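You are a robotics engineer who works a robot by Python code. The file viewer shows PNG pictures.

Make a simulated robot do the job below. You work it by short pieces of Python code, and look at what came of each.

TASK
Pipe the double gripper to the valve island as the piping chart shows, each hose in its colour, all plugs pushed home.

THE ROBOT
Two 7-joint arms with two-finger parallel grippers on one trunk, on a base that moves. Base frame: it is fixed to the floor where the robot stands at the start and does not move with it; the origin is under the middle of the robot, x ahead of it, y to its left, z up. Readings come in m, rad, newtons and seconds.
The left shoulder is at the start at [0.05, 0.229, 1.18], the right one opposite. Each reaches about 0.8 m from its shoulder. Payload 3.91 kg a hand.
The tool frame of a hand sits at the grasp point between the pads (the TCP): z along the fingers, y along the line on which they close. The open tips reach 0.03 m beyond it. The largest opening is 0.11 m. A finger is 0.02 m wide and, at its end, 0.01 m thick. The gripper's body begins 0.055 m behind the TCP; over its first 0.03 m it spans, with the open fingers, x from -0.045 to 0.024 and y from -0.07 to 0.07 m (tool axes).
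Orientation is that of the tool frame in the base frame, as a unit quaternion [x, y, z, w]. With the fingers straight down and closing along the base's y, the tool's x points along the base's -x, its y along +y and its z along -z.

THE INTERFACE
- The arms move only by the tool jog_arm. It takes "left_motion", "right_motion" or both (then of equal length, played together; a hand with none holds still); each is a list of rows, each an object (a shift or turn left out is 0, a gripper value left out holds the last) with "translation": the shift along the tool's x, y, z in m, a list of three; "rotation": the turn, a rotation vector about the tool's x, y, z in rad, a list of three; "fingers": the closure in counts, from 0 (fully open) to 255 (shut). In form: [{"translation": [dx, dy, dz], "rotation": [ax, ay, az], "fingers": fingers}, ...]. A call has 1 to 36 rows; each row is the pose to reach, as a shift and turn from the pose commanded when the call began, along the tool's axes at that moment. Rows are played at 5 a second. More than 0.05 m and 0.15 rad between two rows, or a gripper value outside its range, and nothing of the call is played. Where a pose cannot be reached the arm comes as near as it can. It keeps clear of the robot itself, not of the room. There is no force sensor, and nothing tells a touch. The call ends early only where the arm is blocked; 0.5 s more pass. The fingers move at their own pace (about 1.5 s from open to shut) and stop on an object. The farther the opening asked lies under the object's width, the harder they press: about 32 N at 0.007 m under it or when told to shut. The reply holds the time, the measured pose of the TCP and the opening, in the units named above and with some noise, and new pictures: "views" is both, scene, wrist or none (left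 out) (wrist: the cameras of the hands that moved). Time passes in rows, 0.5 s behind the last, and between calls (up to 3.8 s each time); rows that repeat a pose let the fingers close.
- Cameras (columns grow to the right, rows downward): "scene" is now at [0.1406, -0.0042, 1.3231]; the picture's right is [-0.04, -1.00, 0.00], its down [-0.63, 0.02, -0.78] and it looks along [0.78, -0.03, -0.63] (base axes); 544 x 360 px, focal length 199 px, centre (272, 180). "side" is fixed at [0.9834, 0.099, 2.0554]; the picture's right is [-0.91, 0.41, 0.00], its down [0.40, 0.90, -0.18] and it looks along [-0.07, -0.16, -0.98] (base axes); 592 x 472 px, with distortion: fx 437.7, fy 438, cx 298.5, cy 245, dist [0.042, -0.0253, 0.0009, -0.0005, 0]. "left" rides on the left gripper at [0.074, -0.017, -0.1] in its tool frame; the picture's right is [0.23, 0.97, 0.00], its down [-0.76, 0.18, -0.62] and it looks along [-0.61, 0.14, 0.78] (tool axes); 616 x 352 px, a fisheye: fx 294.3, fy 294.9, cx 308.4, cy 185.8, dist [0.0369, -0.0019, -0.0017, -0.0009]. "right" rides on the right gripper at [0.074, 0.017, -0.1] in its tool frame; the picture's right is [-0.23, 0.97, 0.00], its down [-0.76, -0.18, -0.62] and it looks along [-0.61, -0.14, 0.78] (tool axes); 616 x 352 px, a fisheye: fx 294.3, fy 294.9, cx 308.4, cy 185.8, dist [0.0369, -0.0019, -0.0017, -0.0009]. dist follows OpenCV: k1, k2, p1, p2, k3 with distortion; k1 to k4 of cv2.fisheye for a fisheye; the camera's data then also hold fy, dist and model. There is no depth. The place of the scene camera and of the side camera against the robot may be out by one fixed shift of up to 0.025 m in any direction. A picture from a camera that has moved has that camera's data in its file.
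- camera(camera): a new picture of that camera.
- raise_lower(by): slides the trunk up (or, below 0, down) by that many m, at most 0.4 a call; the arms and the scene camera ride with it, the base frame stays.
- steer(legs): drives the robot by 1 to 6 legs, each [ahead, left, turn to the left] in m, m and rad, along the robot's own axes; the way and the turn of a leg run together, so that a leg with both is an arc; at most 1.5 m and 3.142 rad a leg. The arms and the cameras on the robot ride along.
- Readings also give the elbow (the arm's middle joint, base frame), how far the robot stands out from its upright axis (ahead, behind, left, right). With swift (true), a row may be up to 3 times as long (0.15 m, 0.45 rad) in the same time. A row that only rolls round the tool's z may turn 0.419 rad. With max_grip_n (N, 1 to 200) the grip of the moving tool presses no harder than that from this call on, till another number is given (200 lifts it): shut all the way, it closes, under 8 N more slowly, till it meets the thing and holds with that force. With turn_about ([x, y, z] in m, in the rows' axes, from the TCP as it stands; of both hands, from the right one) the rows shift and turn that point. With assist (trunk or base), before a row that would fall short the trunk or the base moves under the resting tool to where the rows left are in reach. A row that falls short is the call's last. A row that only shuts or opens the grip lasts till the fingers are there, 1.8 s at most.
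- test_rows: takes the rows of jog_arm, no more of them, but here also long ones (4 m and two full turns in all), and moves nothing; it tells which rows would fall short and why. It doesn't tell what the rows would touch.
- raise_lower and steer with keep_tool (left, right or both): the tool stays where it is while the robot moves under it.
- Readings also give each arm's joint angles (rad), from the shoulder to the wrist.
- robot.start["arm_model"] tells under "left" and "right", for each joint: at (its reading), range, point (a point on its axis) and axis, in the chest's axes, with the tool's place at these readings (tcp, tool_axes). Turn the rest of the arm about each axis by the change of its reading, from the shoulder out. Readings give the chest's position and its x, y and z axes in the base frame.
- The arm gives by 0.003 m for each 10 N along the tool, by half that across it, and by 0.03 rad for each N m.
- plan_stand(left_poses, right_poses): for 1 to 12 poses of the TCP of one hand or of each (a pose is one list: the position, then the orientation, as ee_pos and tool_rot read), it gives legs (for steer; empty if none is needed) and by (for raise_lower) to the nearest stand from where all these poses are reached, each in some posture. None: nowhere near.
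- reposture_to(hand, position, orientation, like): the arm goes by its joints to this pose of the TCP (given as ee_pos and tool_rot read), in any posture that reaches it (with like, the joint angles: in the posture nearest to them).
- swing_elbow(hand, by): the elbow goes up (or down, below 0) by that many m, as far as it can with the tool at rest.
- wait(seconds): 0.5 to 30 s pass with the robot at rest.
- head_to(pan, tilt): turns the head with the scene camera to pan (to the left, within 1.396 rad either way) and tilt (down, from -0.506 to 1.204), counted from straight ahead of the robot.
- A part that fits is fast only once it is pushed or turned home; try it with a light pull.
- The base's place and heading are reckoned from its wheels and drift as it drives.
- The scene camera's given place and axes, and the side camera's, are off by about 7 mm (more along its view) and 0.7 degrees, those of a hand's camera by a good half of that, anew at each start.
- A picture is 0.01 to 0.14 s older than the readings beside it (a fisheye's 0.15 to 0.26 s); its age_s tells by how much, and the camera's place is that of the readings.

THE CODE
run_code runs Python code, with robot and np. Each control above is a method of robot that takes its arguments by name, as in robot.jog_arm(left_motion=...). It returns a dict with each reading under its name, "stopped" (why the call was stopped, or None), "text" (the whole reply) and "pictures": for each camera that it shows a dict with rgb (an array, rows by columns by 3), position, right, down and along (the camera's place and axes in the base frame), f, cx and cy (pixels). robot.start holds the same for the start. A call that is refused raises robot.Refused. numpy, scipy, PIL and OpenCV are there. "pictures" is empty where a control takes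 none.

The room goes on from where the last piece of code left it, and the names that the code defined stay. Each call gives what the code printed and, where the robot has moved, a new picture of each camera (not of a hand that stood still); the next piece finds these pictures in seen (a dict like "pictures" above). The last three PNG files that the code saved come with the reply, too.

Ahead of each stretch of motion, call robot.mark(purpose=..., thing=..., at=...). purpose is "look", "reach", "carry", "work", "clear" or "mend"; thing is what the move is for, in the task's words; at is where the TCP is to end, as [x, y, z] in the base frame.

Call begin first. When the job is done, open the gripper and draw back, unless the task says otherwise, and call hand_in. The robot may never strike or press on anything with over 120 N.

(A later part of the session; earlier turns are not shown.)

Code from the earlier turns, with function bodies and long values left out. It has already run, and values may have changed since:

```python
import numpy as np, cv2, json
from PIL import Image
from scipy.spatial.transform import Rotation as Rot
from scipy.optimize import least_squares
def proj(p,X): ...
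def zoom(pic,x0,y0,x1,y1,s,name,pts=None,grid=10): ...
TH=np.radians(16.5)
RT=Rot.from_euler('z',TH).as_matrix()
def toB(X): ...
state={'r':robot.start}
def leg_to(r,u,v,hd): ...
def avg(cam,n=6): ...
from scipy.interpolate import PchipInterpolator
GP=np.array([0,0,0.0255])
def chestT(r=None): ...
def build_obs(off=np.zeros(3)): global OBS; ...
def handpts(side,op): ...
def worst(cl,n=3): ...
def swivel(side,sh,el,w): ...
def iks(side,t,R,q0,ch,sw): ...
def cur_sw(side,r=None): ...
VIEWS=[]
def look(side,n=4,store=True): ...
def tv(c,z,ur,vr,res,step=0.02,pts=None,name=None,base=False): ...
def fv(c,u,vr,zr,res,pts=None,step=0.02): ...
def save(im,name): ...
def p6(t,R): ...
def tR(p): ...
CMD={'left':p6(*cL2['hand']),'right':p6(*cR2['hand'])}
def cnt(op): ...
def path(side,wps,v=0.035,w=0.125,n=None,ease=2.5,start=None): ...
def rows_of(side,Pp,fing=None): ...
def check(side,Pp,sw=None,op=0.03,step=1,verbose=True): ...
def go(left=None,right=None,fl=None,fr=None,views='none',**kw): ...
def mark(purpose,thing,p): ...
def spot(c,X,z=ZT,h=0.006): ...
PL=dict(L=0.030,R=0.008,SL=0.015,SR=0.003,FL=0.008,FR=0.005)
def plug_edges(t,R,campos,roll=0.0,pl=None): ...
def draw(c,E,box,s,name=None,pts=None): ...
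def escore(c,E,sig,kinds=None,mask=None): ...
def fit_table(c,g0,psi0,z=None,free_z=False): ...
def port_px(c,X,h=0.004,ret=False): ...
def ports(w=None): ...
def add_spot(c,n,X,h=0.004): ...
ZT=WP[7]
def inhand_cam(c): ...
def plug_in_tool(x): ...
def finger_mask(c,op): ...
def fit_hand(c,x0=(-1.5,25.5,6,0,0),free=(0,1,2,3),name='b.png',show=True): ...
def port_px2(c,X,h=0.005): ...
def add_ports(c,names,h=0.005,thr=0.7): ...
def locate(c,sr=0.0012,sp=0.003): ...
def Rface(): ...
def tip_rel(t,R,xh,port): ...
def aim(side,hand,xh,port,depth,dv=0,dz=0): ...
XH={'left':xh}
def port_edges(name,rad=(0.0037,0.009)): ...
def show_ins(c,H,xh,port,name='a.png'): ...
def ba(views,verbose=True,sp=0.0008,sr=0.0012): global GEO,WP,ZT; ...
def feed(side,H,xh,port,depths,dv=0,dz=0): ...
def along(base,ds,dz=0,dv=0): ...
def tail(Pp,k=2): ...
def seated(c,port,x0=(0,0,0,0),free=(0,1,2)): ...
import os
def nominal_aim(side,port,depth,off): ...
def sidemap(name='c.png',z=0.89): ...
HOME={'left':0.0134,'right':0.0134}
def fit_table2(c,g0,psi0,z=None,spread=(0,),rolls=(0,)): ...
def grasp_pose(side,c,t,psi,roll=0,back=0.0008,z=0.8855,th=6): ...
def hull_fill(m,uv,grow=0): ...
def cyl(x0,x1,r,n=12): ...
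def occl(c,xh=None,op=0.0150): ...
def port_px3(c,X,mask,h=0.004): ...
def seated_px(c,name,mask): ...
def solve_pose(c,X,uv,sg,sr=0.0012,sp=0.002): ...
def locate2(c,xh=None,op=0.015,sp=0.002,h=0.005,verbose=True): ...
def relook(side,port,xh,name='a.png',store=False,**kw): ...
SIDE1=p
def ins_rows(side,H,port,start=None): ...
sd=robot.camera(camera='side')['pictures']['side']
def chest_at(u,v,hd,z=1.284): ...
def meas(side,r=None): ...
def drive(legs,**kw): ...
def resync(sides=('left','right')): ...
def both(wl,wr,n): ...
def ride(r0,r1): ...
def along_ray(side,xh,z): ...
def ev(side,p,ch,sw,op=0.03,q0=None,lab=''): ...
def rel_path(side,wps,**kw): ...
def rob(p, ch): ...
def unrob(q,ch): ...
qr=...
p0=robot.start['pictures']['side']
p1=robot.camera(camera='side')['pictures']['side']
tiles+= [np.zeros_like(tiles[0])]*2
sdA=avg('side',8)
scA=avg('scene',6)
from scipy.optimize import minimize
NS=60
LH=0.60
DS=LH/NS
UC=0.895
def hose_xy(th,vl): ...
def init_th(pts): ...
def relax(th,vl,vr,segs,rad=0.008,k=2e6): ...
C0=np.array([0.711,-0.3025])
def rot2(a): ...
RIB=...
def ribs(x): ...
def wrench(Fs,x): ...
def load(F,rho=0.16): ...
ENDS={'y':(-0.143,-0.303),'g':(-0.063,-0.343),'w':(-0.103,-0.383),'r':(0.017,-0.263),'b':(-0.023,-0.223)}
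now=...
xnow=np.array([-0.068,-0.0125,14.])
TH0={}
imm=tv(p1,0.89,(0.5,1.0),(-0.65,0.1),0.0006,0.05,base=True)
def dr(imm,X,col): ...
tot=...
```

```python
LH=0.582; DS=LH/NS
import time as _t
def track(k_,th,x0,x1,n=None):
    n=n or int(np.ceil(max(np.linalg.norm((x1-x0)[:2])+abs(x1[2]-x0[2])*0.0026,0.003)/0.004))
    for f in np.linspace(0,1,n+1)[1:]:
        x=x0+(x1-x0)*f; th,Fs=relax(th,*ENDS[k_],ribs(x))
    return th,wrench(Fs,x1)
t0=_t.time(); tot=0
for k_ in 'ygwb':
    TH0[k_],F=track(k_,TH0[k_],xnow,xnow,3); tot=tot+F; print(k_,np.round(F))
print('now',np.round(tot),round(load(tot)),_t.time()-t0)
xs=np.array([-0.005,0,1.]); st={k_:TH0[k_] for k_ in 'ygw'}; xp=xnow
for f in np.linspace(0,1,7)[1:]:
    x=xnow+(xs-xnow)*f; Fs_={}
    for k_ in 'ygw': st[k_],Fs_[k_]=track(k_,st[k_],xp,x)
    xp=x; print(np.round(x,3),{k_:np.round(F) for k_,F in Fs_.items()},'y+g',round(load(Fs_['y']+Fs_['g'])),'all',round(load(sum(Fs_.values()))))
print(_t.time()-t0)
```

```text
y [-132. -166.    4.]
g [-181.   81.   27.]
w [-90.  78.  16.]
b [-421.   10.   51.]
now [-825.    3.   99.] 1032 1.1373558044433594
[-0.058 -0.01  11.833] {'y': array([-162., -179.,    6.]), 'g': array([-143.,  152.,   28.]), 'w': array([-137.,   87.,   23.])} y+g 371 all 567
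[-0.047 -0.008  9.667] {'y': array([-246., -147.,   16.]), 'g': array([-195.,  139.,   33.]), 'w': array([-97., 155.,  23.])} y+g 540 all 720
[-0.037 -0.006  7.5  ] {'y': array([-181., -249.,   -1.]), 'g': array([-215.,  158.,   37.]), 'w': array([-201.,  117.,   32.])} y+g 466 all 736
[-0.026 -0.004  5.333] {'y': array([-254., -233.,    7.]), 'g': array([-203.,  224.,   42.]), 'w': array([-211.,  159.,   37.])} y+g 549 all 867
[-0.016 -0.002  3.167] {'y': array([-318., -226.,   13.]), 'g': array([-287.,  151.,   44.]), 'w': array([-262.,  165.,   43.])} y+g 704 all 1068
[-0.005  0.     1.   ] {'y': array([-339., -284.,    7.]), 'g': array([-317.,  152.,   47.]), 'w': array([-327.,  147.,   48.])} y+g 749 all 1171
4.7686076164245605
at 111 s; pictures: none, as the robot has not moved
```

```python
def free(k_):
    vl,vr=ENDS[k_]; th,_=init_th([(UC,vl),(.8,vl),(.72,vl-.03),(.68,(vl+vr)/2),(.72,vr+.03),(.8,vr),(UC,vr)])
    for i in range(3): th,_=relax(th,vl,vr,[])
    return th
FREE={k_:free(k_) for k_ in 'ygwr'}
def branch(k_,side,x):
    "bring the left rib in from the given side of the loop"
    xa=x+np.array([-0.06,0.06 if side=='R' else -0.13,0]) if k_!='g' else x+np.array([-0.07,0.06 if side=='R' else -0.13,0])
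    if k_=='r' and side=='R': xa=x+np.array([-0.08,0.16,0])
    xb=xa.copy(); xb[0]=-0.16; th,_=track(k_,FREE[k_],xb,xa); th,F=track(k_,th,xa,x); return th,F
def disp(x):
    return [np.linalg.norm(C0+x[:2]+rot2(x[2])@(P_-C0)-P_) for P_ in(C0,np.array([0.6135,-0.2925]),np.array([0.69,-0.30]))]
t0=_t.time()
for x in ([0,0,0],[-0.03,0,5],[-0.03,0.02,10],[-0.03,0.02,15],[-0.033,0.017,20],[-0.035,0.0,15],[-0.035,0.0,20],[-0.025,0.03,15]):
    x=np.array(x,float); Fb={}
    for k_,s_ in(('y','R'),('y','L'),('g','R'),('w','R'),('r','L')): Fb[k_+s_]=branch(k_,s_,x)[1]
    b_=Fb['gR']+Fb['wR']
    print(x,'disp',np.round(disp(x),3),{k_:tuple(int(a) for a in F) for k_,F in Fb.items()})
    print('     yR:',round(load(b_+Fb['yR'])),'+r',round(load(b_+Fb['yR']+Fb['rL'])),' yL:',round(load(b_+Fb['yL'])),'+r',round(load(b_+Fb['yL']+Fb['rL'])),round(_t.time()-t0))
```

```text
[0. 0. 0.] disp [0. 0. 0.] {'yR': (-343, 313, 64), 'yL': (-337, -341, 0), 'gR': (-280, 267, 53), 'wR': (-306, 218, 52), 'rL': (-333, -199, 13)}
     yR: 1628 +r 1815  yL: 1150 +r 1468 7
[-0.03  0.    5.  ] disp [0.03  0.032 0.03 ] {'yR': (-180, 191, 36), 'yL': (-255, -221, 7), 'gR': (-226, 174, 39), 'wR': (-195, 155, 34), 'rL': (-136, -156, 0)}
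     yR: 1056 +r 1081  yL: 858 +r 967 13
[-0.03  0.02 10.  ] disp [0.036 0.03  0.034] {'yR': (-87, 132, 20), 'yL': (-302, -160, 22), 'gR': (-173, 162, 32), 'wR': (-180, 35, 22), 'rL': (-187, -135, 10)}
     yR: 727 +r 853  yL: 816 +r 1014 17
[-0.03  0.02 15.  ] disp [0.036 0.03  0.033] {'yR': (-50, 104, 13), 'yL': (-214, -239, 9), 'gR': (-188, 109, 30), 'wR': (-106, 22, 1), 'rL': (-124, -168, 3)}
     yR: 504 +r 564  yL: 582 +r 747 22
[-0.033  0.017 20.   ] disp [0.037 0.035 0.034] {'yR': (-25, 82, 7), 'yL': (-276, -130, 27), 'gR': (-172, 84, 26), 'wR': (-181, -51, -5), 'rL': (-159, -106, 14)}
     yR: 437 +r 603  yL: 708 +r 906 27
[-0.035  0.    15.   ] disp [0.035 0.043 0.035] {'yR': (-80, 137, 19), 'yL': (-255, -155, 20), 'gR': (-167, 145, 30), 'wR': (-88, 110, 15), 'rL': (-120, -117, 6)}
     yR: 659 +r 697  yL: 666 +r 779 32
[-0.035  0.    20.   ] disp [0.035 0.047 0.035] {'yR': (-52, 114, 13), 'yL': (-183, -201, 11), 'gR': (-143, 128, 25), 'wR': (-149, 25, 7), 'rL': (-76, -127, 2)}
     yR: 525 +r 539  yL: 555 +r 651 36
[-0.025  0.03  15.   ] disp [0.039 0.025 0.035] {'yR': (-18, 86, 8), 'yL': (-231, -251, 11), 'gR': (-155, 131, 27), 'wR': (-188, -23, -7), 'rL': (-196, -134, 14)}
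     yR: 448 +r 623  yL: 624 +r 869 41
at 111 s; pictures: none, as the robot has not moved
```

```python
from scipy.spatial import cKDTree
CH0=OBS['chart'].data.copy()
def set_chart(x):
    X=CH0.copy(); X[:,:2]=C0+x[:2]+(X[:,:2]-C0)@rot2(x[2]).T; OBS['chart']=cKDTree(X)
set_chart(xnow); SD111=sdA
PL1=rel_path('left',[[0.885,-0.02,1.01,20,6,0],[0.82,0.12,1.03,50,6,0],[0.72,0.22,1.04,75,6,0]],v=0.04,w=0.14)
PR1=rel_path('right',[[0.895,-0.47,1.01,-22,6,0],[0.895,-0.62,1.02,-68,6,3],[0.895,-0.775,1.02,-112,6,6]],v=0.04,w=0.14)
check('left',PL1); check('right',PR1)
print(np.round(PR1[:8],3))
mark('clear','white hose',PR1[-1])
r=go(left=PL1,right=PR1,fl=cnt(0.028),fr=cnt(0.028))
```

```text
left rows 18 sw 75 ikerr 0.0003 fing-valve 0.006, body-valve 0.011, wrist-valve 0.027, body-gripper 0.053 q [ 0.59  1.77 -0.83  1.96  1.54 -1.3   1.58]
right rows 22 sw 67 ikerr 0.0000 fing-gripper 0.005, body-gripper 0.026, j6-gripper 0.030, wrist-gripper 0.032 q [ 1.95  1.09 -2.29  1.4  -1.48  1.2  -0.92]
[[  0.925  -0.383   0.918   0.565   5.989  -0.044]
 [  0.925  -0.383   0.918   0.565   5.989  -0.044]
 [  0.925  -0.383   0.918   0.565   5.989  -0.044]
 [  0.925  -0.383   0.925   0.565   5.989  -0.044]
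 [  0.925  -0.383   0.948   0.565   5.989  -0.044]
 [  0.91   -0.385   0.982   0.245   5.989  -0.043]
 [  0.901  -0.413   0.998  -7.031   5.994  -0.033]
 [  0.897  -0.443   1.006 -14.654   5.998  -0.019]]
left t 116.3 cmd [ 0.72  0.22  1.04 75.    6.    0.  ] err mm/deg [ 1.7  0.6  3.5 -0.1 -0.2 -0.1] open 0.0288 sw 90 elb [0.419 0.248 1.27 ]
right t 116.3 cmd [   0.895   -0.775    1.02  -112.       6.       6.   ] err mm/deg [2.2 1.9 1.5 0.3 0.1 0.1] open 0.0287 sw 72 elb [ 0.597 -0.787  1.316]
chest z 1.2817
at 116 s; pictures: scene, right, left, side
```

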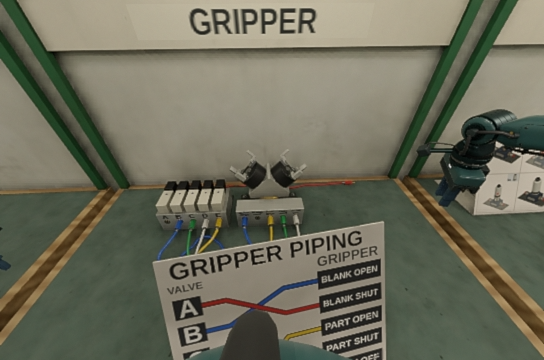

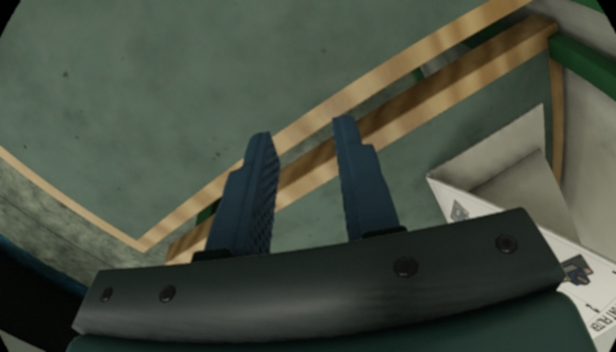

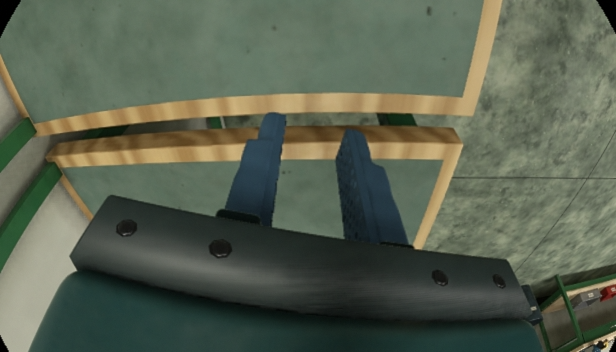

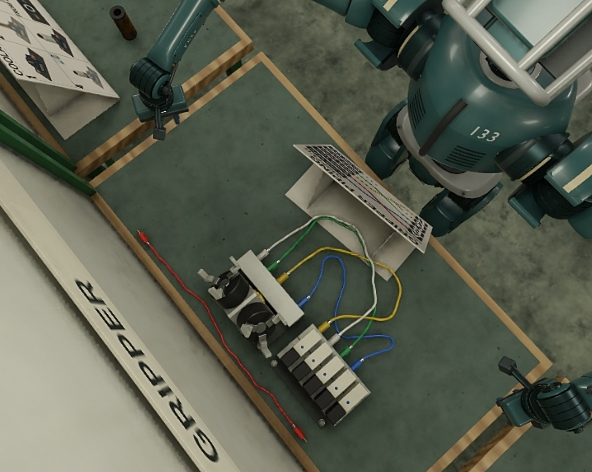

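```python
CORN0=np.array([[0.827,-0.130],[0.790,-0.495],[0.595,-0.475],[0.632,-0.110]])  # foot: BL, BR, FR, FL
def chart_pts(x,z=0.881): 
    Q=C0+x[:2]+(CORN0-C0)@rot2(x[2]).T; return np.c_[Q,np.full(4,z)]
def chart_fit(pic,x0,verbose=True):
    "fit the foot's outline (back, sides) and the board's bottom edge in the side picture"
    from scipy.ndimage import map_coordinates
    g=pic['rgb'].astype(float); g=g[...,0]*0.6+g[...,2]*0.4; x=np.array(x0,float)
    segs=[(0,1,0.02,0.98),(1,2,0.03,0.45),(2,3,0.03,0.97),(3,0,0.55,0.97)]
    for span in(0.014,0.007,0.005):
        Q=chart_pts(x); A_=[];b_=[]
        for i,j,s0,s1 in segs:
            d=Q[j]-Q[i]; n=np.array([-d[1],d[0],0]); n/=np.linalg.norm(n); n*=np.sign(n[:2]@(Q[i,:2]-C0-x[:2]))
            for s_ in np.linspace(s0,s1,int(np.linalg.norm(d)*(s1-s0)/0.006)):
                P_=Q[i]+d*s_; o=np.linspace(-span,span,57); uv=proj(pic,toB(P_+o[:,None]*n)); pr=map_coordinates(g,[uv[:,1],uv[:,0]],order=3,prefilter=False)
                dd=np.maximum(-np.diff(pr),0)
                if pr[:8].mean()-pr[-8:].mean()<35: continue
                dd=np.maximum(dd-0.4*dd.max(),0); e=np.sum(dd*(o[1:]+o[:-1])/2)/dd.sum(); r_=P_[:2]-C0-x[:2]
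                A_.append([n[0],n[1],(r_[0]*n[1]-r_[1]*n[0])*np.pi/180]); b_.append(e)
        A_=np.array(A_);b_=np.array(b_); so=least_squares(lambda y:A_@y-b_,np.zeros(3),loss='cauchy',f_scale=0.0008,x_scale=[1e-3,1e-3,0.3]); x+=so.x
    if verbose: print('chart shift mm',np.round(x[:2]*1e3,1),'turn %.2f'%x[2],'n',len(b_),'disp',np.round(disp(x),3))
    return x
chart_fit(p0,[0,0,0]); chart_fit(SIDE1,[0,0,0]); chart_fit(sd,[0,0,0]); chart_fit(SD111,xnow)
SD116=avg('side',8); xnow=chart_fit(SD116,xnow)
save(tv(SD116,0.89,(0.3,1.2),(-0.9,0.36),0.001,0.05,base=True),'a.png')
```

```text
chart shift mm [0.4 0.3] turn -0.06 n 141 disp [0.001 0.001 0.001]
chart shift mm [0.1 0.1] turn -0.05 n 113 disp [0. 0. 0.]
chart shift mm [-1.7  0.9] turn 0.24 n 119 disp [0.002 0.002 0.002]
chart shift mm [-67.6 -13.1] turn 14.14 n 113 disp [0.069 0.077 0.07 ]
chart shift mm [-67.6 -13. ] turn 14.14 n 113 disp [0.069 0.077 0.07 ]
at 116 s; pictures: a.png
```

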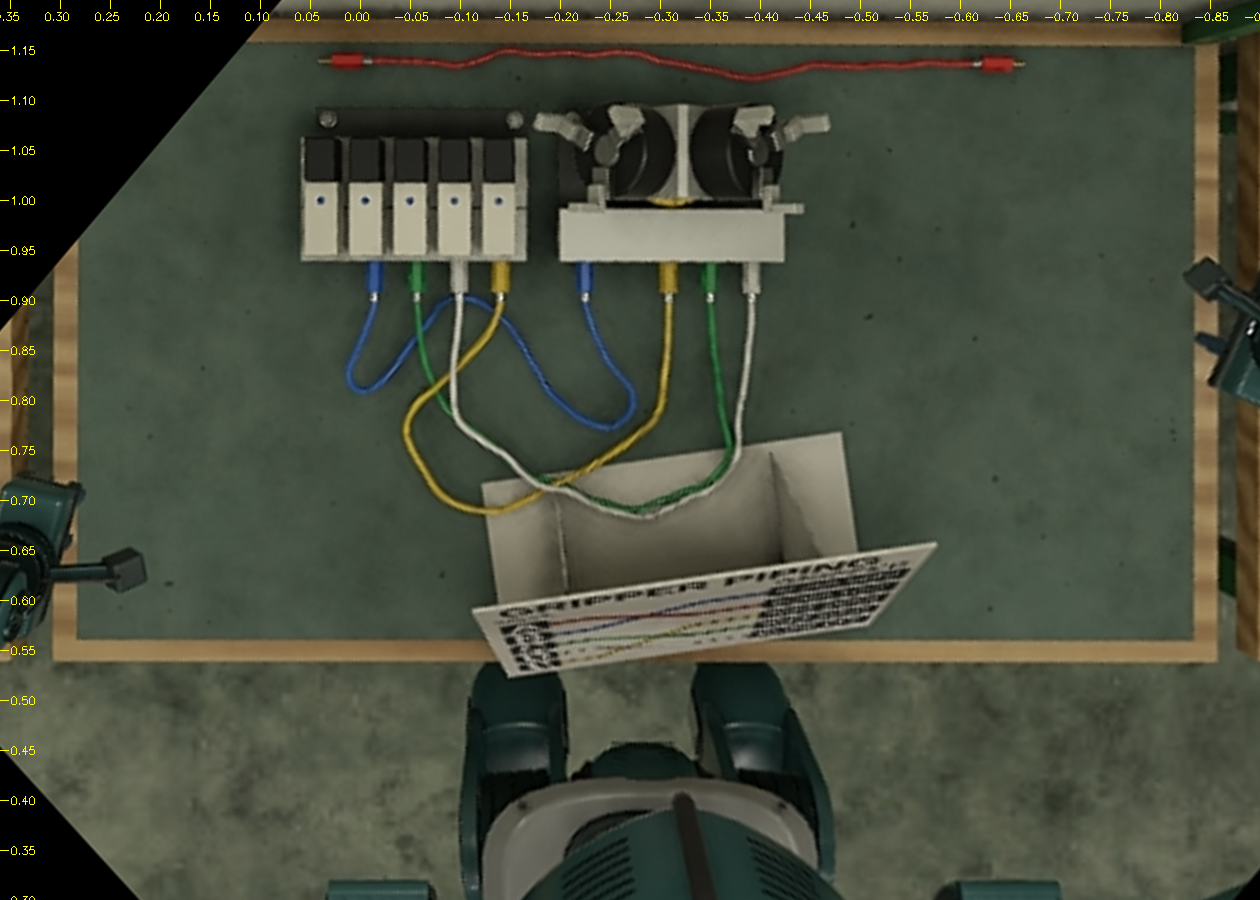

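```python
set_chart(xnow)
c0=chestT(); ch=chest_at(0.372,-0.455,32,1.282); pe=unrob(rob(CMD['right'],c0),ch); ev('right',pe,ch,75,lab='R')
ev('right',[1.137,-0.635,0.887,-92,5,10],ch,75,q0=qr)
r0=state['r']; leg=leg_to(r0,0.372,-0.455,np.radians(32)); print(leg)
mark('reach','red hose plug',pe)
r1=drive([leg]); ride(r0,r1)
```

```text
R [  1.051  -0.607   1.02  -80.402   6.      6.   ] sw 75 e 0.0000 cam-gripper 0.081, body-wall 0.086, j6-wall 0.104 q [ 1.78  1.14 -2.03  1.4  -1.59  1.3  -0.92]
 [  1.137  -0.635   0.887 -92.      5.     10.   ] sw 75 e 0.0000 body-wall 0.009, fing-wall 0.023, wrist-wall 0.029 q [ 1.24  0.82 -1.67  0.61 -1.59  1.07 -1.12]
[-0.07209480858056813, -0.15580078011449222, 0.5514846872172499]
t 122.1 stopped in leg 1: the robot was blocked (the scanner: something stands in the base's way); the commanded pose is now the measured one chest [ 0.3694 -0.3932  1.2805] hd 20.34
left ridden [ 0.5027  0.1917  1.04   94.9389  6.      0.    ] meas-ridden [-0.5  5.   4.  -0.2 -0.1 -0.3]
right ridden [  1.0065  -0.6839   1.02   -92.0611   6.       6.    ] meas-ridden [-0.8  6.4  2.1  0.3  0.2 -0.1]
at 122 s; pictures: scene, right, left, side
```

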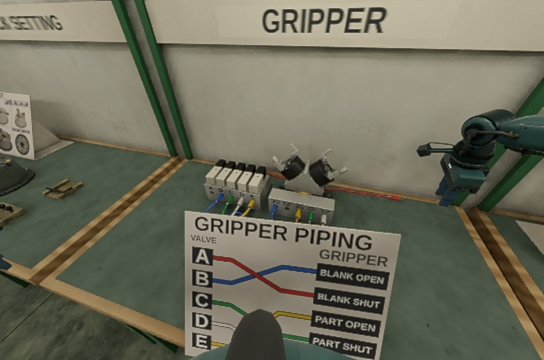

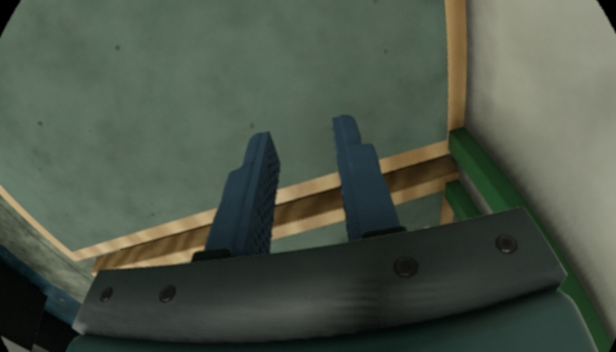

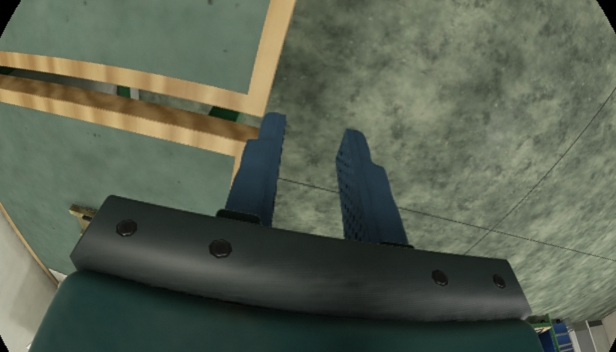

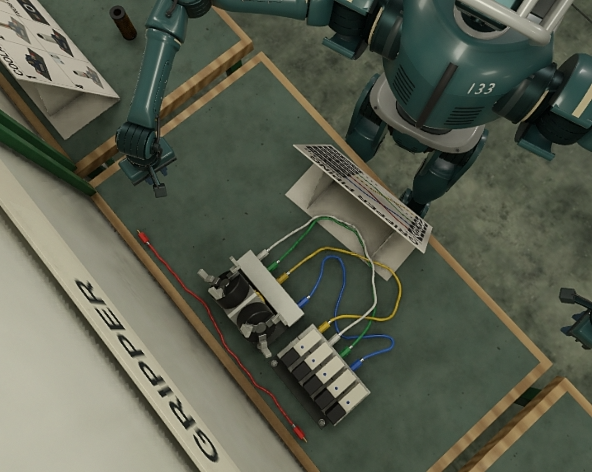

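```python
print(state['r']['text'][:1500]); print(robot.start['stands out'], robot.start['chest position'], robot.start['trunk travel left (down, up)'])
st_=robot.start['pictures']; print(st_.keys())
Image.fromarray(cv2.resize(st_['scene']['rgb'],None,fx=2.5,fy=2.5,interpolation=cv2.INTER_CUBIC)).save('a.png')
Image.fromarray(np.vstack([cv2.resize(st_[k]['rgb'],None,fx=1.8,fy=1.8,interpolation=cv2.INTER_CUBIC) for k in('left','right')])).save('b.png')
SD122=avg('side',8); chart_fit(SD122,xnow)
save(tv(SD122,0.89,(0.1,1.2),(-0.9,0.36),0.001,0.05,base=True),'c.png')
```

```text
t: 122.1
left_ee_pos: [0.4264, 0.3288, 1.0694]
left_tool_rot: [0.824, -0.564, -0.041, -0.031]
left_opening: 0.0288
left_joint angles: [1.82, 1.714, -1.869, 1.951, 1.415, -1.531, 1.546]
left_elbow: [0.1642, 0.1727, 1.2679]
right_ee_pos: [1.1535, -0.362, 1.0473]
right_tool_rot: [0.611, 0.788, 0.008, 0.074]
right_opening: 0.0287
right_joint angles: [1.857, 1.115, -2.138, 1.388, -1.541, 1.272, -0.925]
right_elbow: [0.9255, -0.5514, 1.316]
trunk travel left (down, up): [-0.502, 0.001]
robot x, y, heading: [0.4694, -0.2732, 0.643]
stands out: [0.558, 0.295, 0.594, 0.564]
chest position: [0.4659, -0.2721, 1.2805]
chest axes: [[0.8003, 0.5997, 0.0], [-0.5997, 0.8003, 0.0], [0.0, 0.0, 1.0]]
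head pan, tilt: [-0.038, 0.682]
stopped in leg 1: the robot was blocked (the scanner: something stands in the base's way); the commanded pose is now the measured one
[0.474, 0.295, 0.515, 0.509] [0.0, 0.0017, 1.1802] [-0.4, 0.103]
dict_keys(['scene', 'right', 'left', 'side'])
chart shift mm [-67.6 -13. ] turn 14.19 n 111 disp [0.069 0.077 0.07 ]
at 122 s; pictures: a.png, b.png, c.png
```

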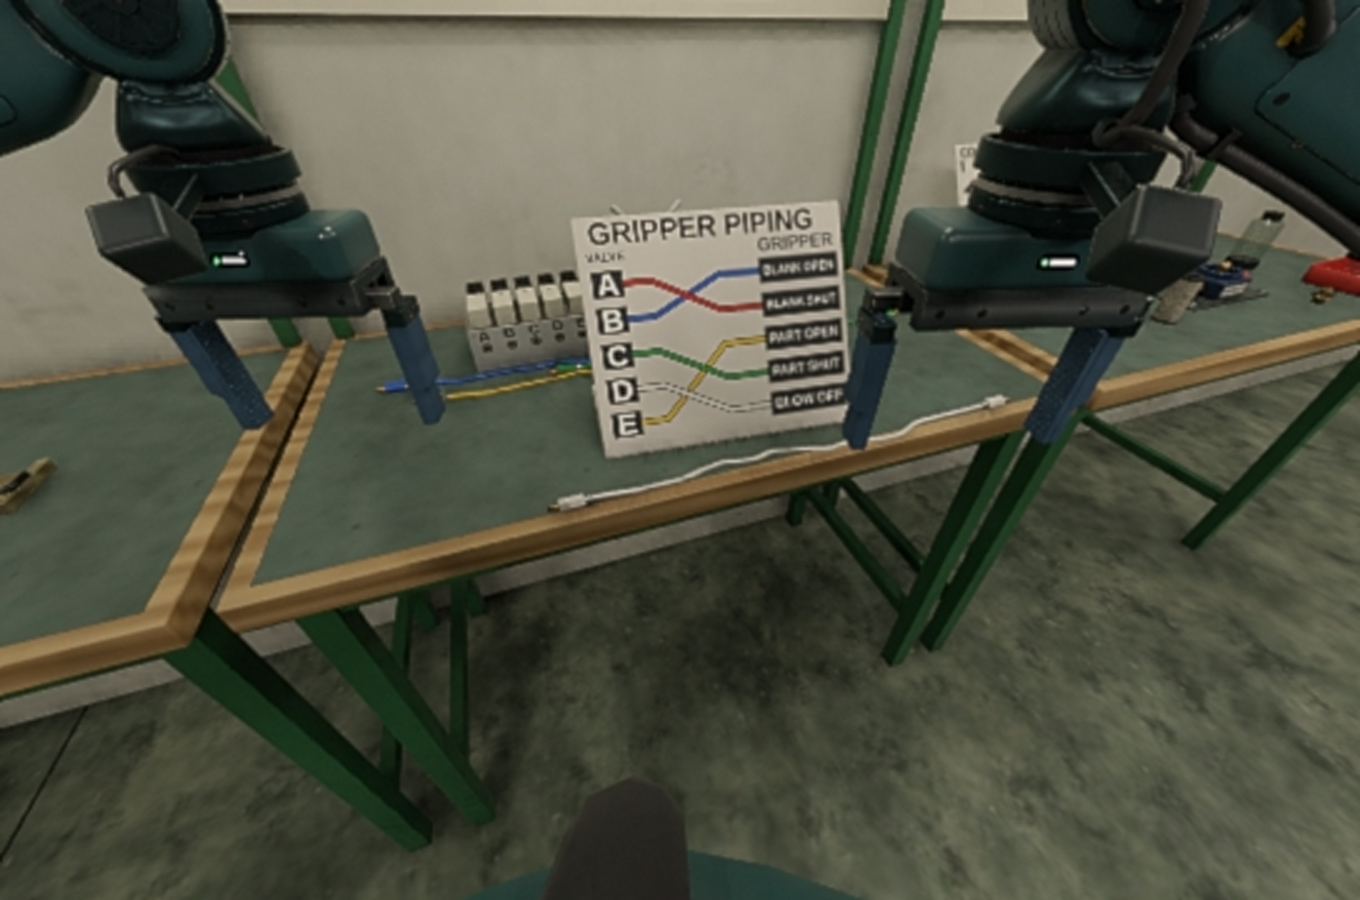

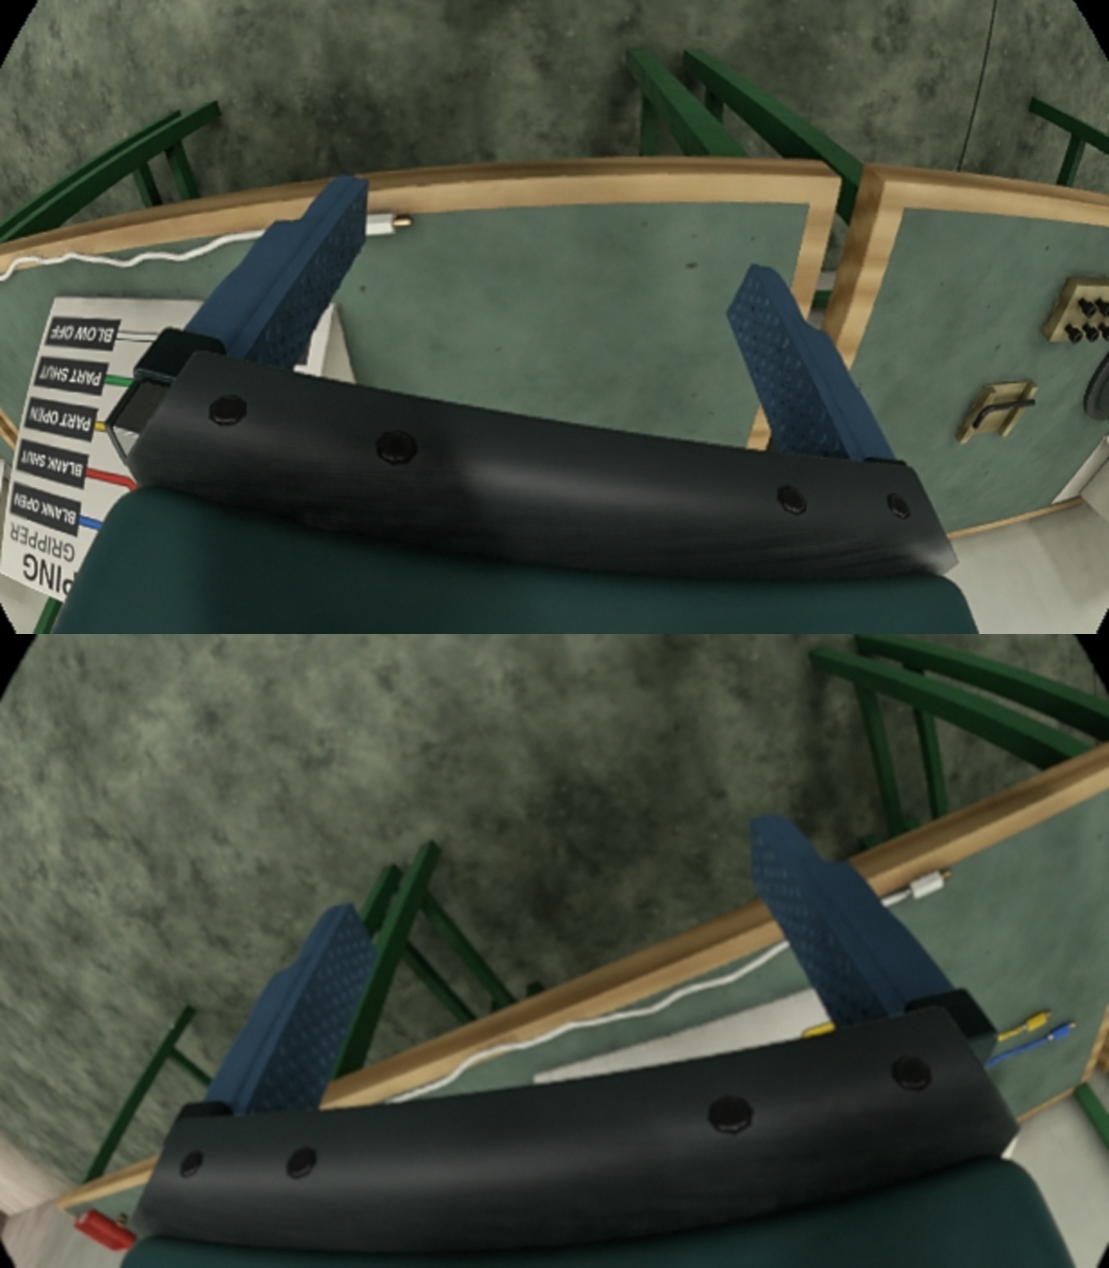

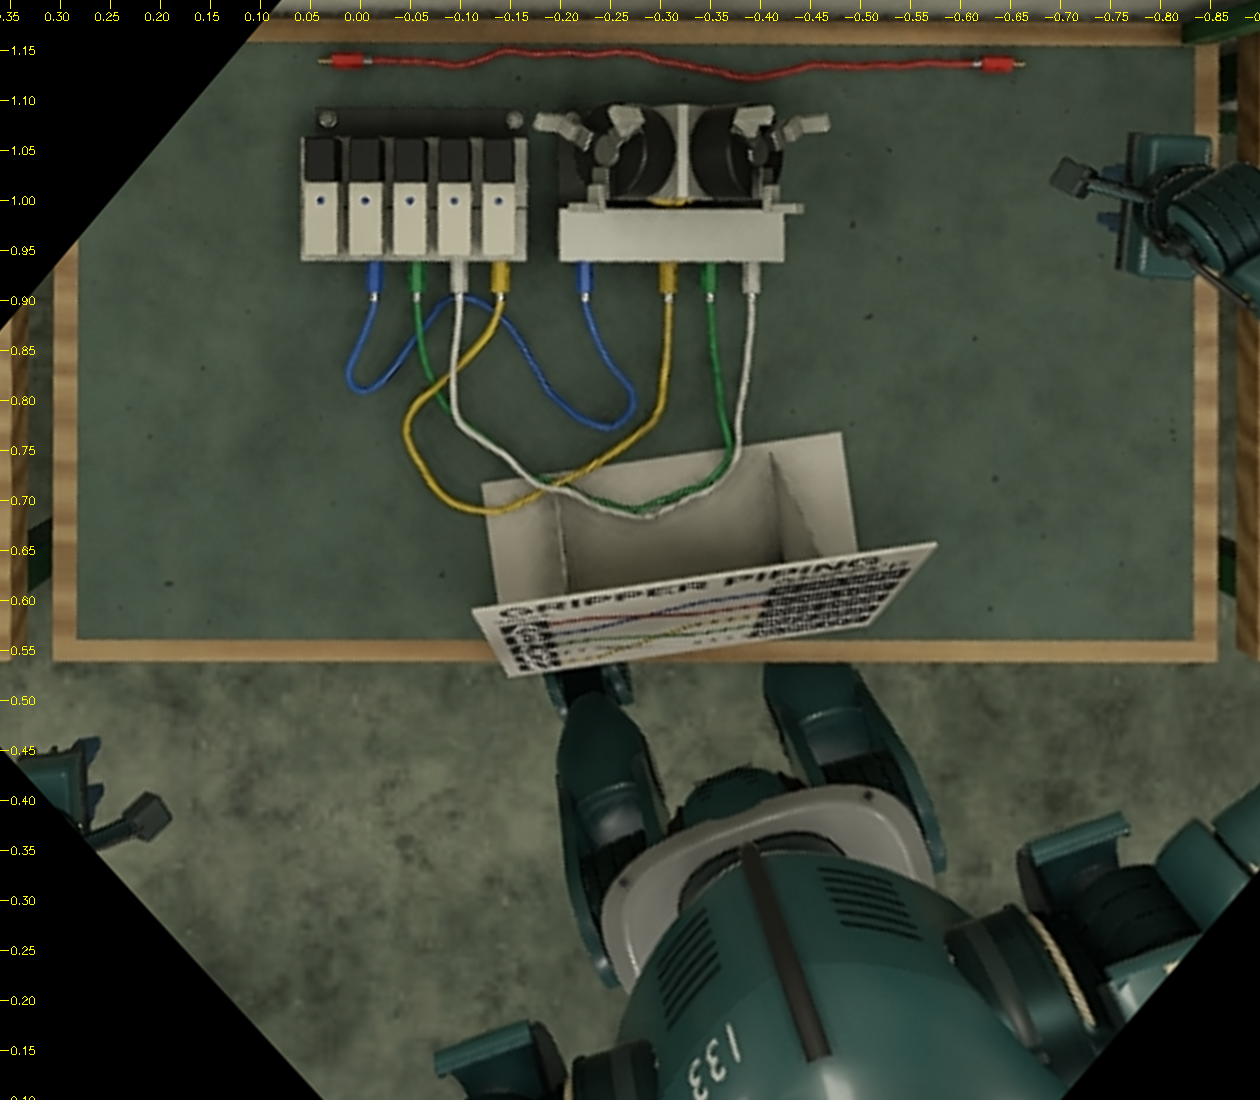

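```python
for ub,vb,hd in((0.3694,-0.3932,20.3),(0.335,-0.45,42),(0.327,-0.455,48),(0.32,-0.465,52)):
    ch=chest_at(ub,vb,hd,1.2805)
    for sw in(75,): ev('right',[1.137,-0.635,0.887,-92,4,10],ch,sw,q0=qr,lab='hd%d'%hd); ev('right',CMD['right'],ch,sw,q0=qr,lab='   now')
t_,R_=tR([1.137,-0.635,0.887,-92,4,10]); po=list(map(float,toB(t_)))+list(map(float,Rot.from_matrix(RT@R_).as_quat()))
ps=robot.plan_stand(right_poses=[po]); print(ps['text'])
```

```text
hd20 [  1.137  -0.635   0.887 -92.      4.     10.   ] sw 75 e 0.0178 body-wall 0.009, fing-wall 0.023, wrist-wall 0.029 q [ 1.31  0.42 -2.57  0.13 -0.57  1.02 -1.51]
   now [  1.006  -0.681   1.02  -91.91    6.      6.   ] sw 75 e 0.0000 body-wall 0.131, j6-wall 0.145, cam-gripper 0.148 q [ 1.78  1.14 -2.03  1.38 -1.58  1.3  -0.93]
hd42 [  1.137  -0.635   0.887 -92.      4.     10.   ] sw 75 e 0.0000 body-wall 0.009, fing-wall 0.023, wrist-wall 0.029 q [ 1.14  0.96 -1.53  0.45 -1.51  1.06 -1.3 ]
   now [  1.006  -0.681   1.02  -91.91    6.      6.   ] sw 75 e 0.0000 body-wall 0.131, j6-wall 0.145, cam-gripper 0.148 q [ 0.38  1.68 -0.64  1.53 -1.61  1.3  -0.86]
hd48 [  1.137  -0.635   0.887 -92.      4.     10.   ] sw 75 e 0.0000 body-wall 0.009, fing-wall 0.023, wrist-wall 0.029 q [ 1.02  1.12 -1.4   0.52 -1.52  1.05 -1.29]
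   now [  1.006  -0.681   1.02  -91.91    6.      6.   ] sw 75 e 0.0000 body-wall 0.131, j6-wall 0.145, cam-gripper 0.148 q [ 1.06  1.78 -1.33  1.55 -1.61  1.29 -0.89]
hd52 [  1.137  -0.635   0.887 -92.      4.     10.   ] sw 75 e 0.0000 body-wall 0.009, fing-wall 0.023, wrist-wall 0.029 q [ 0.92  1.18 -1.29  0.52 -1.52  1.05 -1.29]
   now [  1.006  -0.681   1.02  -91.91    6.      6.   ] sw 75 e 0.0000 body-wall 0.131, j6-wall 0.145, cam-gripper 0.148 q [ 1.2   1.86 -1.47  1.55 -1.61  1.29 -0.9 ]
legs: [[-0.075, -0.15, 0.0], [0.0, 0.0, 1.047]]
by: -0.3
at 122 s; pictures: scene, side
```

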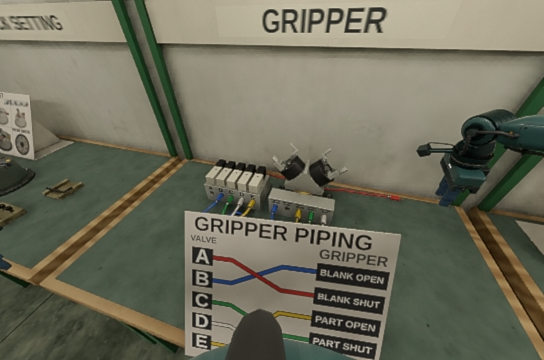

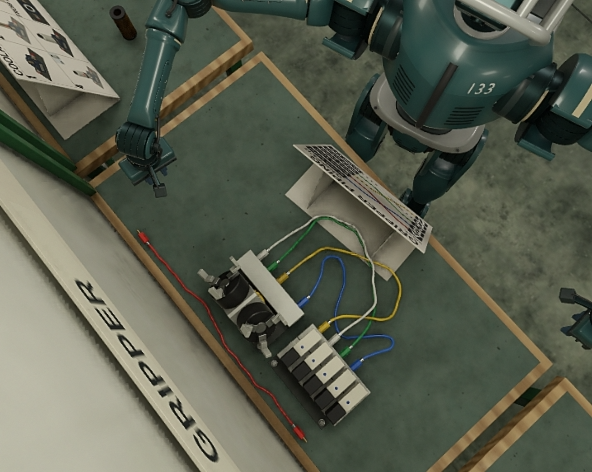

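```python
r0=state['r']; l1=leg_to(r0,0.338,-0.42,np.radians(33))
mid={'robot x, y, heading':list(toB([0.338,-0.42,0])[:2])+[TH+np.radians(33)]}; l2=leg_to(mid,0.329,-0.455,np.radians(46)); print(l1,l2)
mark('reach','red hose plug',CMD['right'])
keepR=CMD['right'].copy()
r1=drive([l1,l2],keep_tool='right'); ride(r0,r1); print(r1['text'][-400:])
CMD['right']=meas('right'); print(np.round(keepR,4),np.round(CMD['right'],4),r1['right_joint angles'],cur_sw('right'))
```

```text
[-0.04199602252607897, -0.006640172693442053, 0.2209379797371931] [-0.029270103361486614, -0.021327875604491196, 0.22689280275926293]
t 127.0 None chest [ 0.3271 -0.4509  1.2808] hd 46.75
left ridden [  0.1821   0.1367   1.04   121.2354   6.       0.    ] meas-ridden [ 3.  -0.8  3.6 -0.2 -0.1 -0.3]
right ridden [  1.0224  -0.4228   1.02   -65.497    6.       6.    ] meas-ridden [ -14.3 -250.2    2.4  -25.9   -0.     0. ]
ght_joint angles: [1.993, 1.749, -2.051, 1.534, -1.789, 1.484, -0.911]
right_elbow: [0.9308, -0.5659, 1.2559]
trunk travel left (down, up): [-0.501, 0.002]
robot x, y, heading: [0.442, -0.3374, 1.104]
stands out: [0.401, 0.295, 0.594, 0.692]
chest position: [0.4417, -0.3394, 1.2808]
chest axes: [[0.453, 0.8915, 0.0], [-0.8915, 0.453, 0.0001], [0.0001, -0.0001, 1.0]]
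head pan, tilt: [-0.038, 0.682]
[  1.0061  -0.6807   1.02   -91.9104   6.       6.    ] [  1.0081  -0.673    1.0224 -91.3522   5.96     6.0071] [1.993, 1.749, -2.051, 1.534, -1.789, 1.484, -0.911] 90.17946452503256
at 127 s; pictures: scene, right, left, side
```

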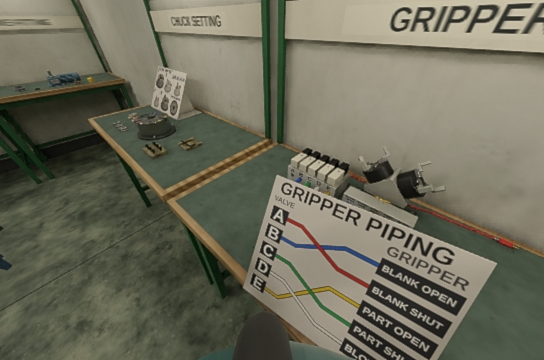

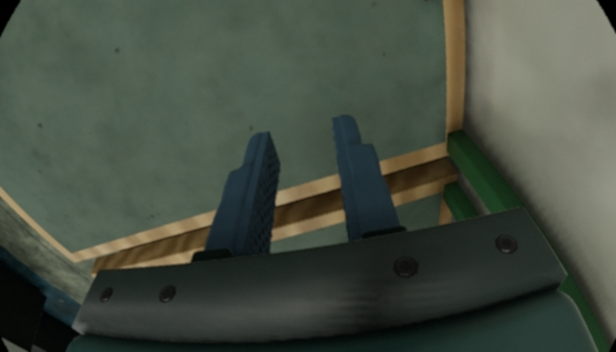

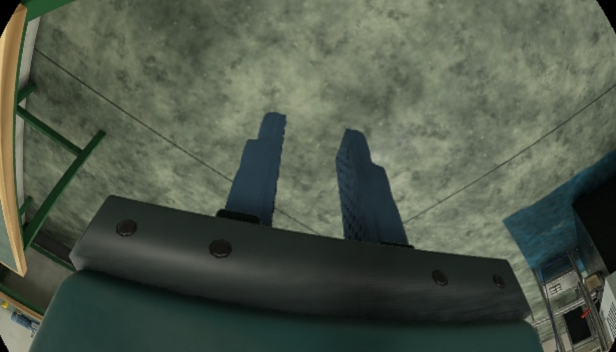

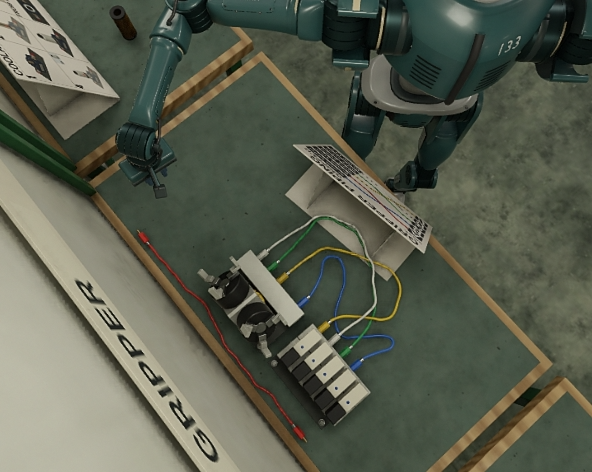

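```python
cR=look('right',store=False); print(np.round(p6(*cR['hand']),4), np.round(CMD['right'],4))
SD127=avg('side',8); chart_fit(SD127,xnow)
A_=tv(cR,ZT,(0.9,1.26),(-0.95,-0.6),0.0005,0.02); B_=tv(SD127,ZT,(0.9,1.26),(-0.95,-0.6),0.0005,0.02,base=True)
Image.fromarray(np.hstack([A_,B_])).save('a.png')
zoom(SD127,60,110,260,330,5,'b.png')
print(GP,PL,XH,HOME)
```

```text
[  1.0081  -0.6729   1.023  -91.3719   6.0786   6.0675] [  1.0081  -0.673    1.0224 -91.3522   5.96     6.0071]
chart shift mm [-67.4 -12.9] turn 14.05 n 102 disp [0.069 0.076 0.07 ]
[0.     0.     0.0255] {'L': 0.03, 'R': 0.008, 'SL': 0.014, 'SR': 0.003, 'FL': 0.008, 'FR': 0.005} {'left': array([-0.0506, 27.    ,  6.    ,  0.2002,  0.    ]), 'right': array([-1.3502, 26.6   ,  6.    , -0.5944,  0.    ])} {'left': 0.0134, 'right': 0.0134}
at 127 s; pictures: a.png, b.png
```

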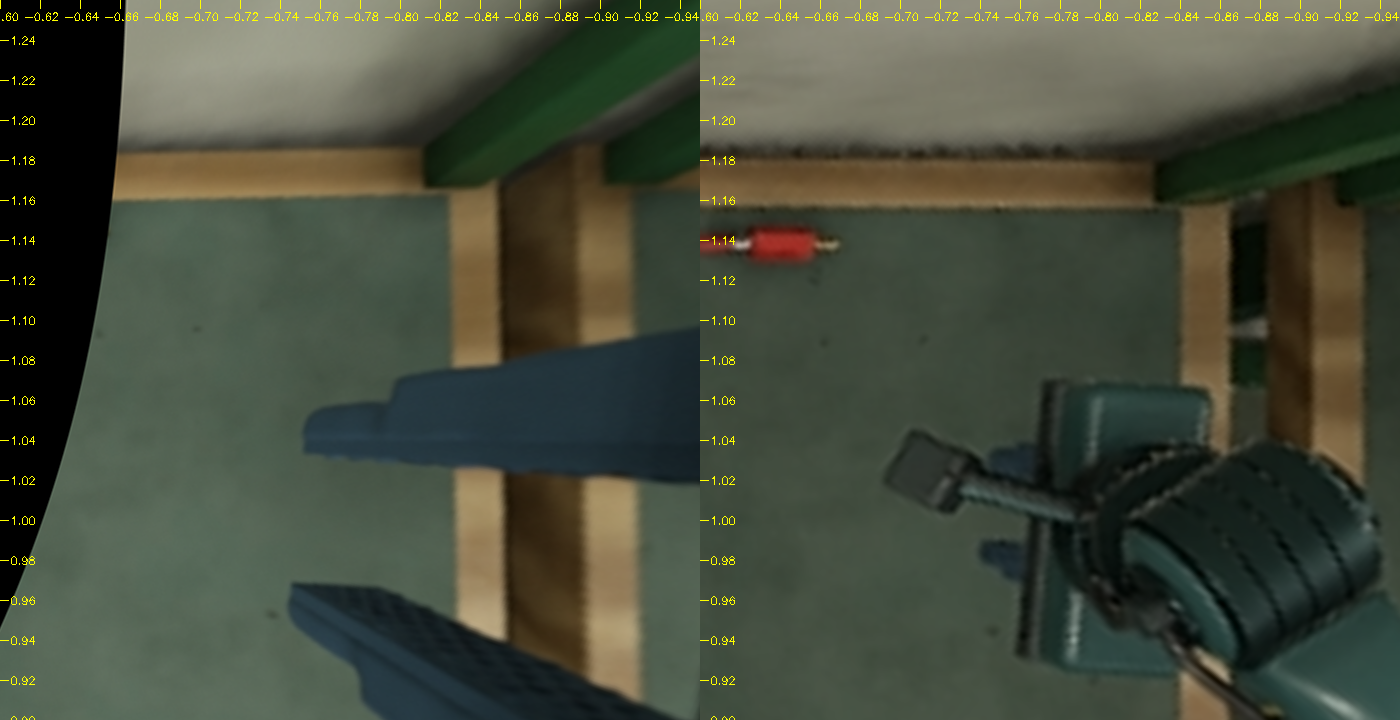

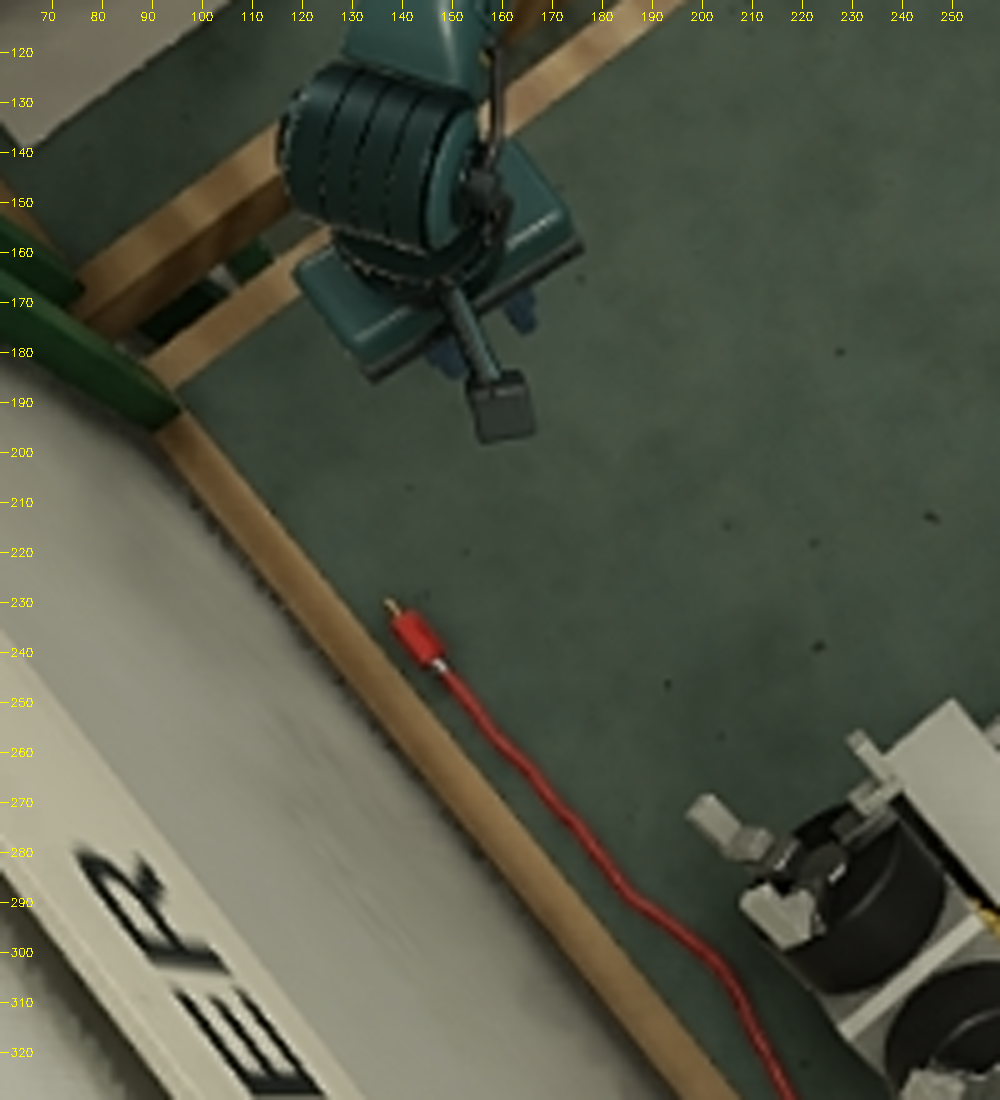

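```python
Pg=np.array([1.139,-0.624,0.886,-89,5,9]); Ph=Pg.copy(); Ph[:3]-=tR(Pg)[1][:,2]*0.05; print(Ph)
tr=robot.test_rows(right_motion=rows_of('right',[Ph,Pg])); print(tr['text'][-700:])
P=tail(path('right',[[1.085,-0.64,0.985,-90,5.5,8],Ph],v=0.03))
check('right',P,op=0.026); check('right',[Pg],op=0.026)
```

```text
[  1.1311  -0.6198   0.9352 -89.       5.       9.    ]
every row is in reach
right rows 10 sw 90 ikerr 0.0007 body-wall 0.013, fing-wall 0.030, j6-wall 0.032, wrist-wall 0.033 q [ 0.99  1.17 -1.1   0.72 -1.8   1.24 -1.22]
right rows 1 sw 90 ikerr 0.0000 body-wall 0.006, fing-wall 0.024, j6-wall 0.024, wrist-wall 0.025 q [ 0.99  1.   -1.12  0.39 -1.76  1.13 -1.39]
at 127 s; pictures: scene, side
```

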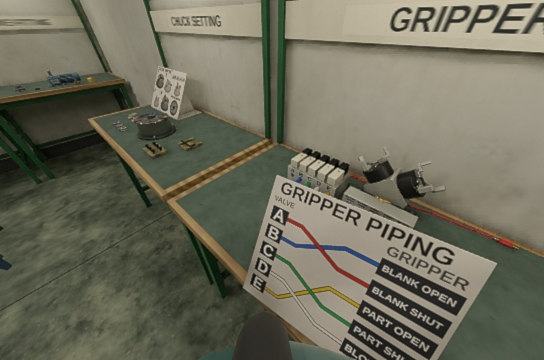

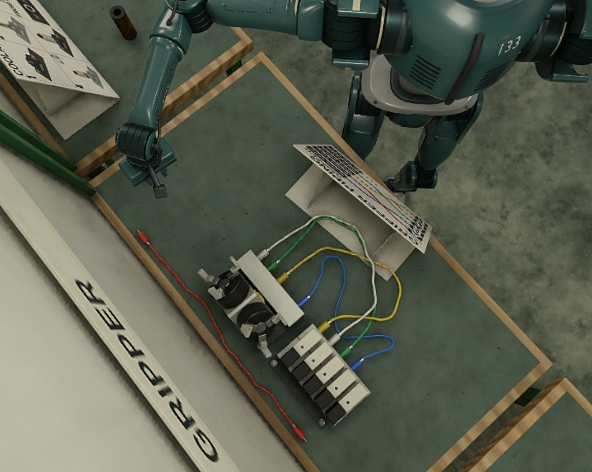

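```python
mark('reach','red hose plug',Ph)
r=go(right=P,fr=cnt(0.025))
cR=look('right',store=False); print(np.round(p6(*cR['hand']),4))
tP,psiP,E_,sc=fit_table2(cR,(1.1405,-0.624),-89,spread=(0,-6,6)); print(np.round(tP,4),psiP,sc)
uv=proj(cR,tP); draw(cR,E_,(uv[0]-50,uv[1]-55,uv[0]+50,uv[1]+55),7,'a.png')
save(tv(cR,ZT,(1.04,1.24),(-0.86,-0.56),0.0003,0.01),'b.png')
```

```text
right t 129.1 cmd [  1.1311  -0.6198   0.9352 -89.       5.       9.    ] err mm/deg [ 0.   1.5  1.  -0.3 -0.   0.1] open 0.0247 sw 56 elb [ 0.825 -0.661  1.262]
chest z 1.2808
[  1.1311  -0.6178   0.9366 -89.1644   5.1977   9.0952]
[ 1.1409 -0.6208  0.8861] -87.91401509293847 115.01781985054642
at 129 s; pictures: scene, right, side, a.png, b.png
```

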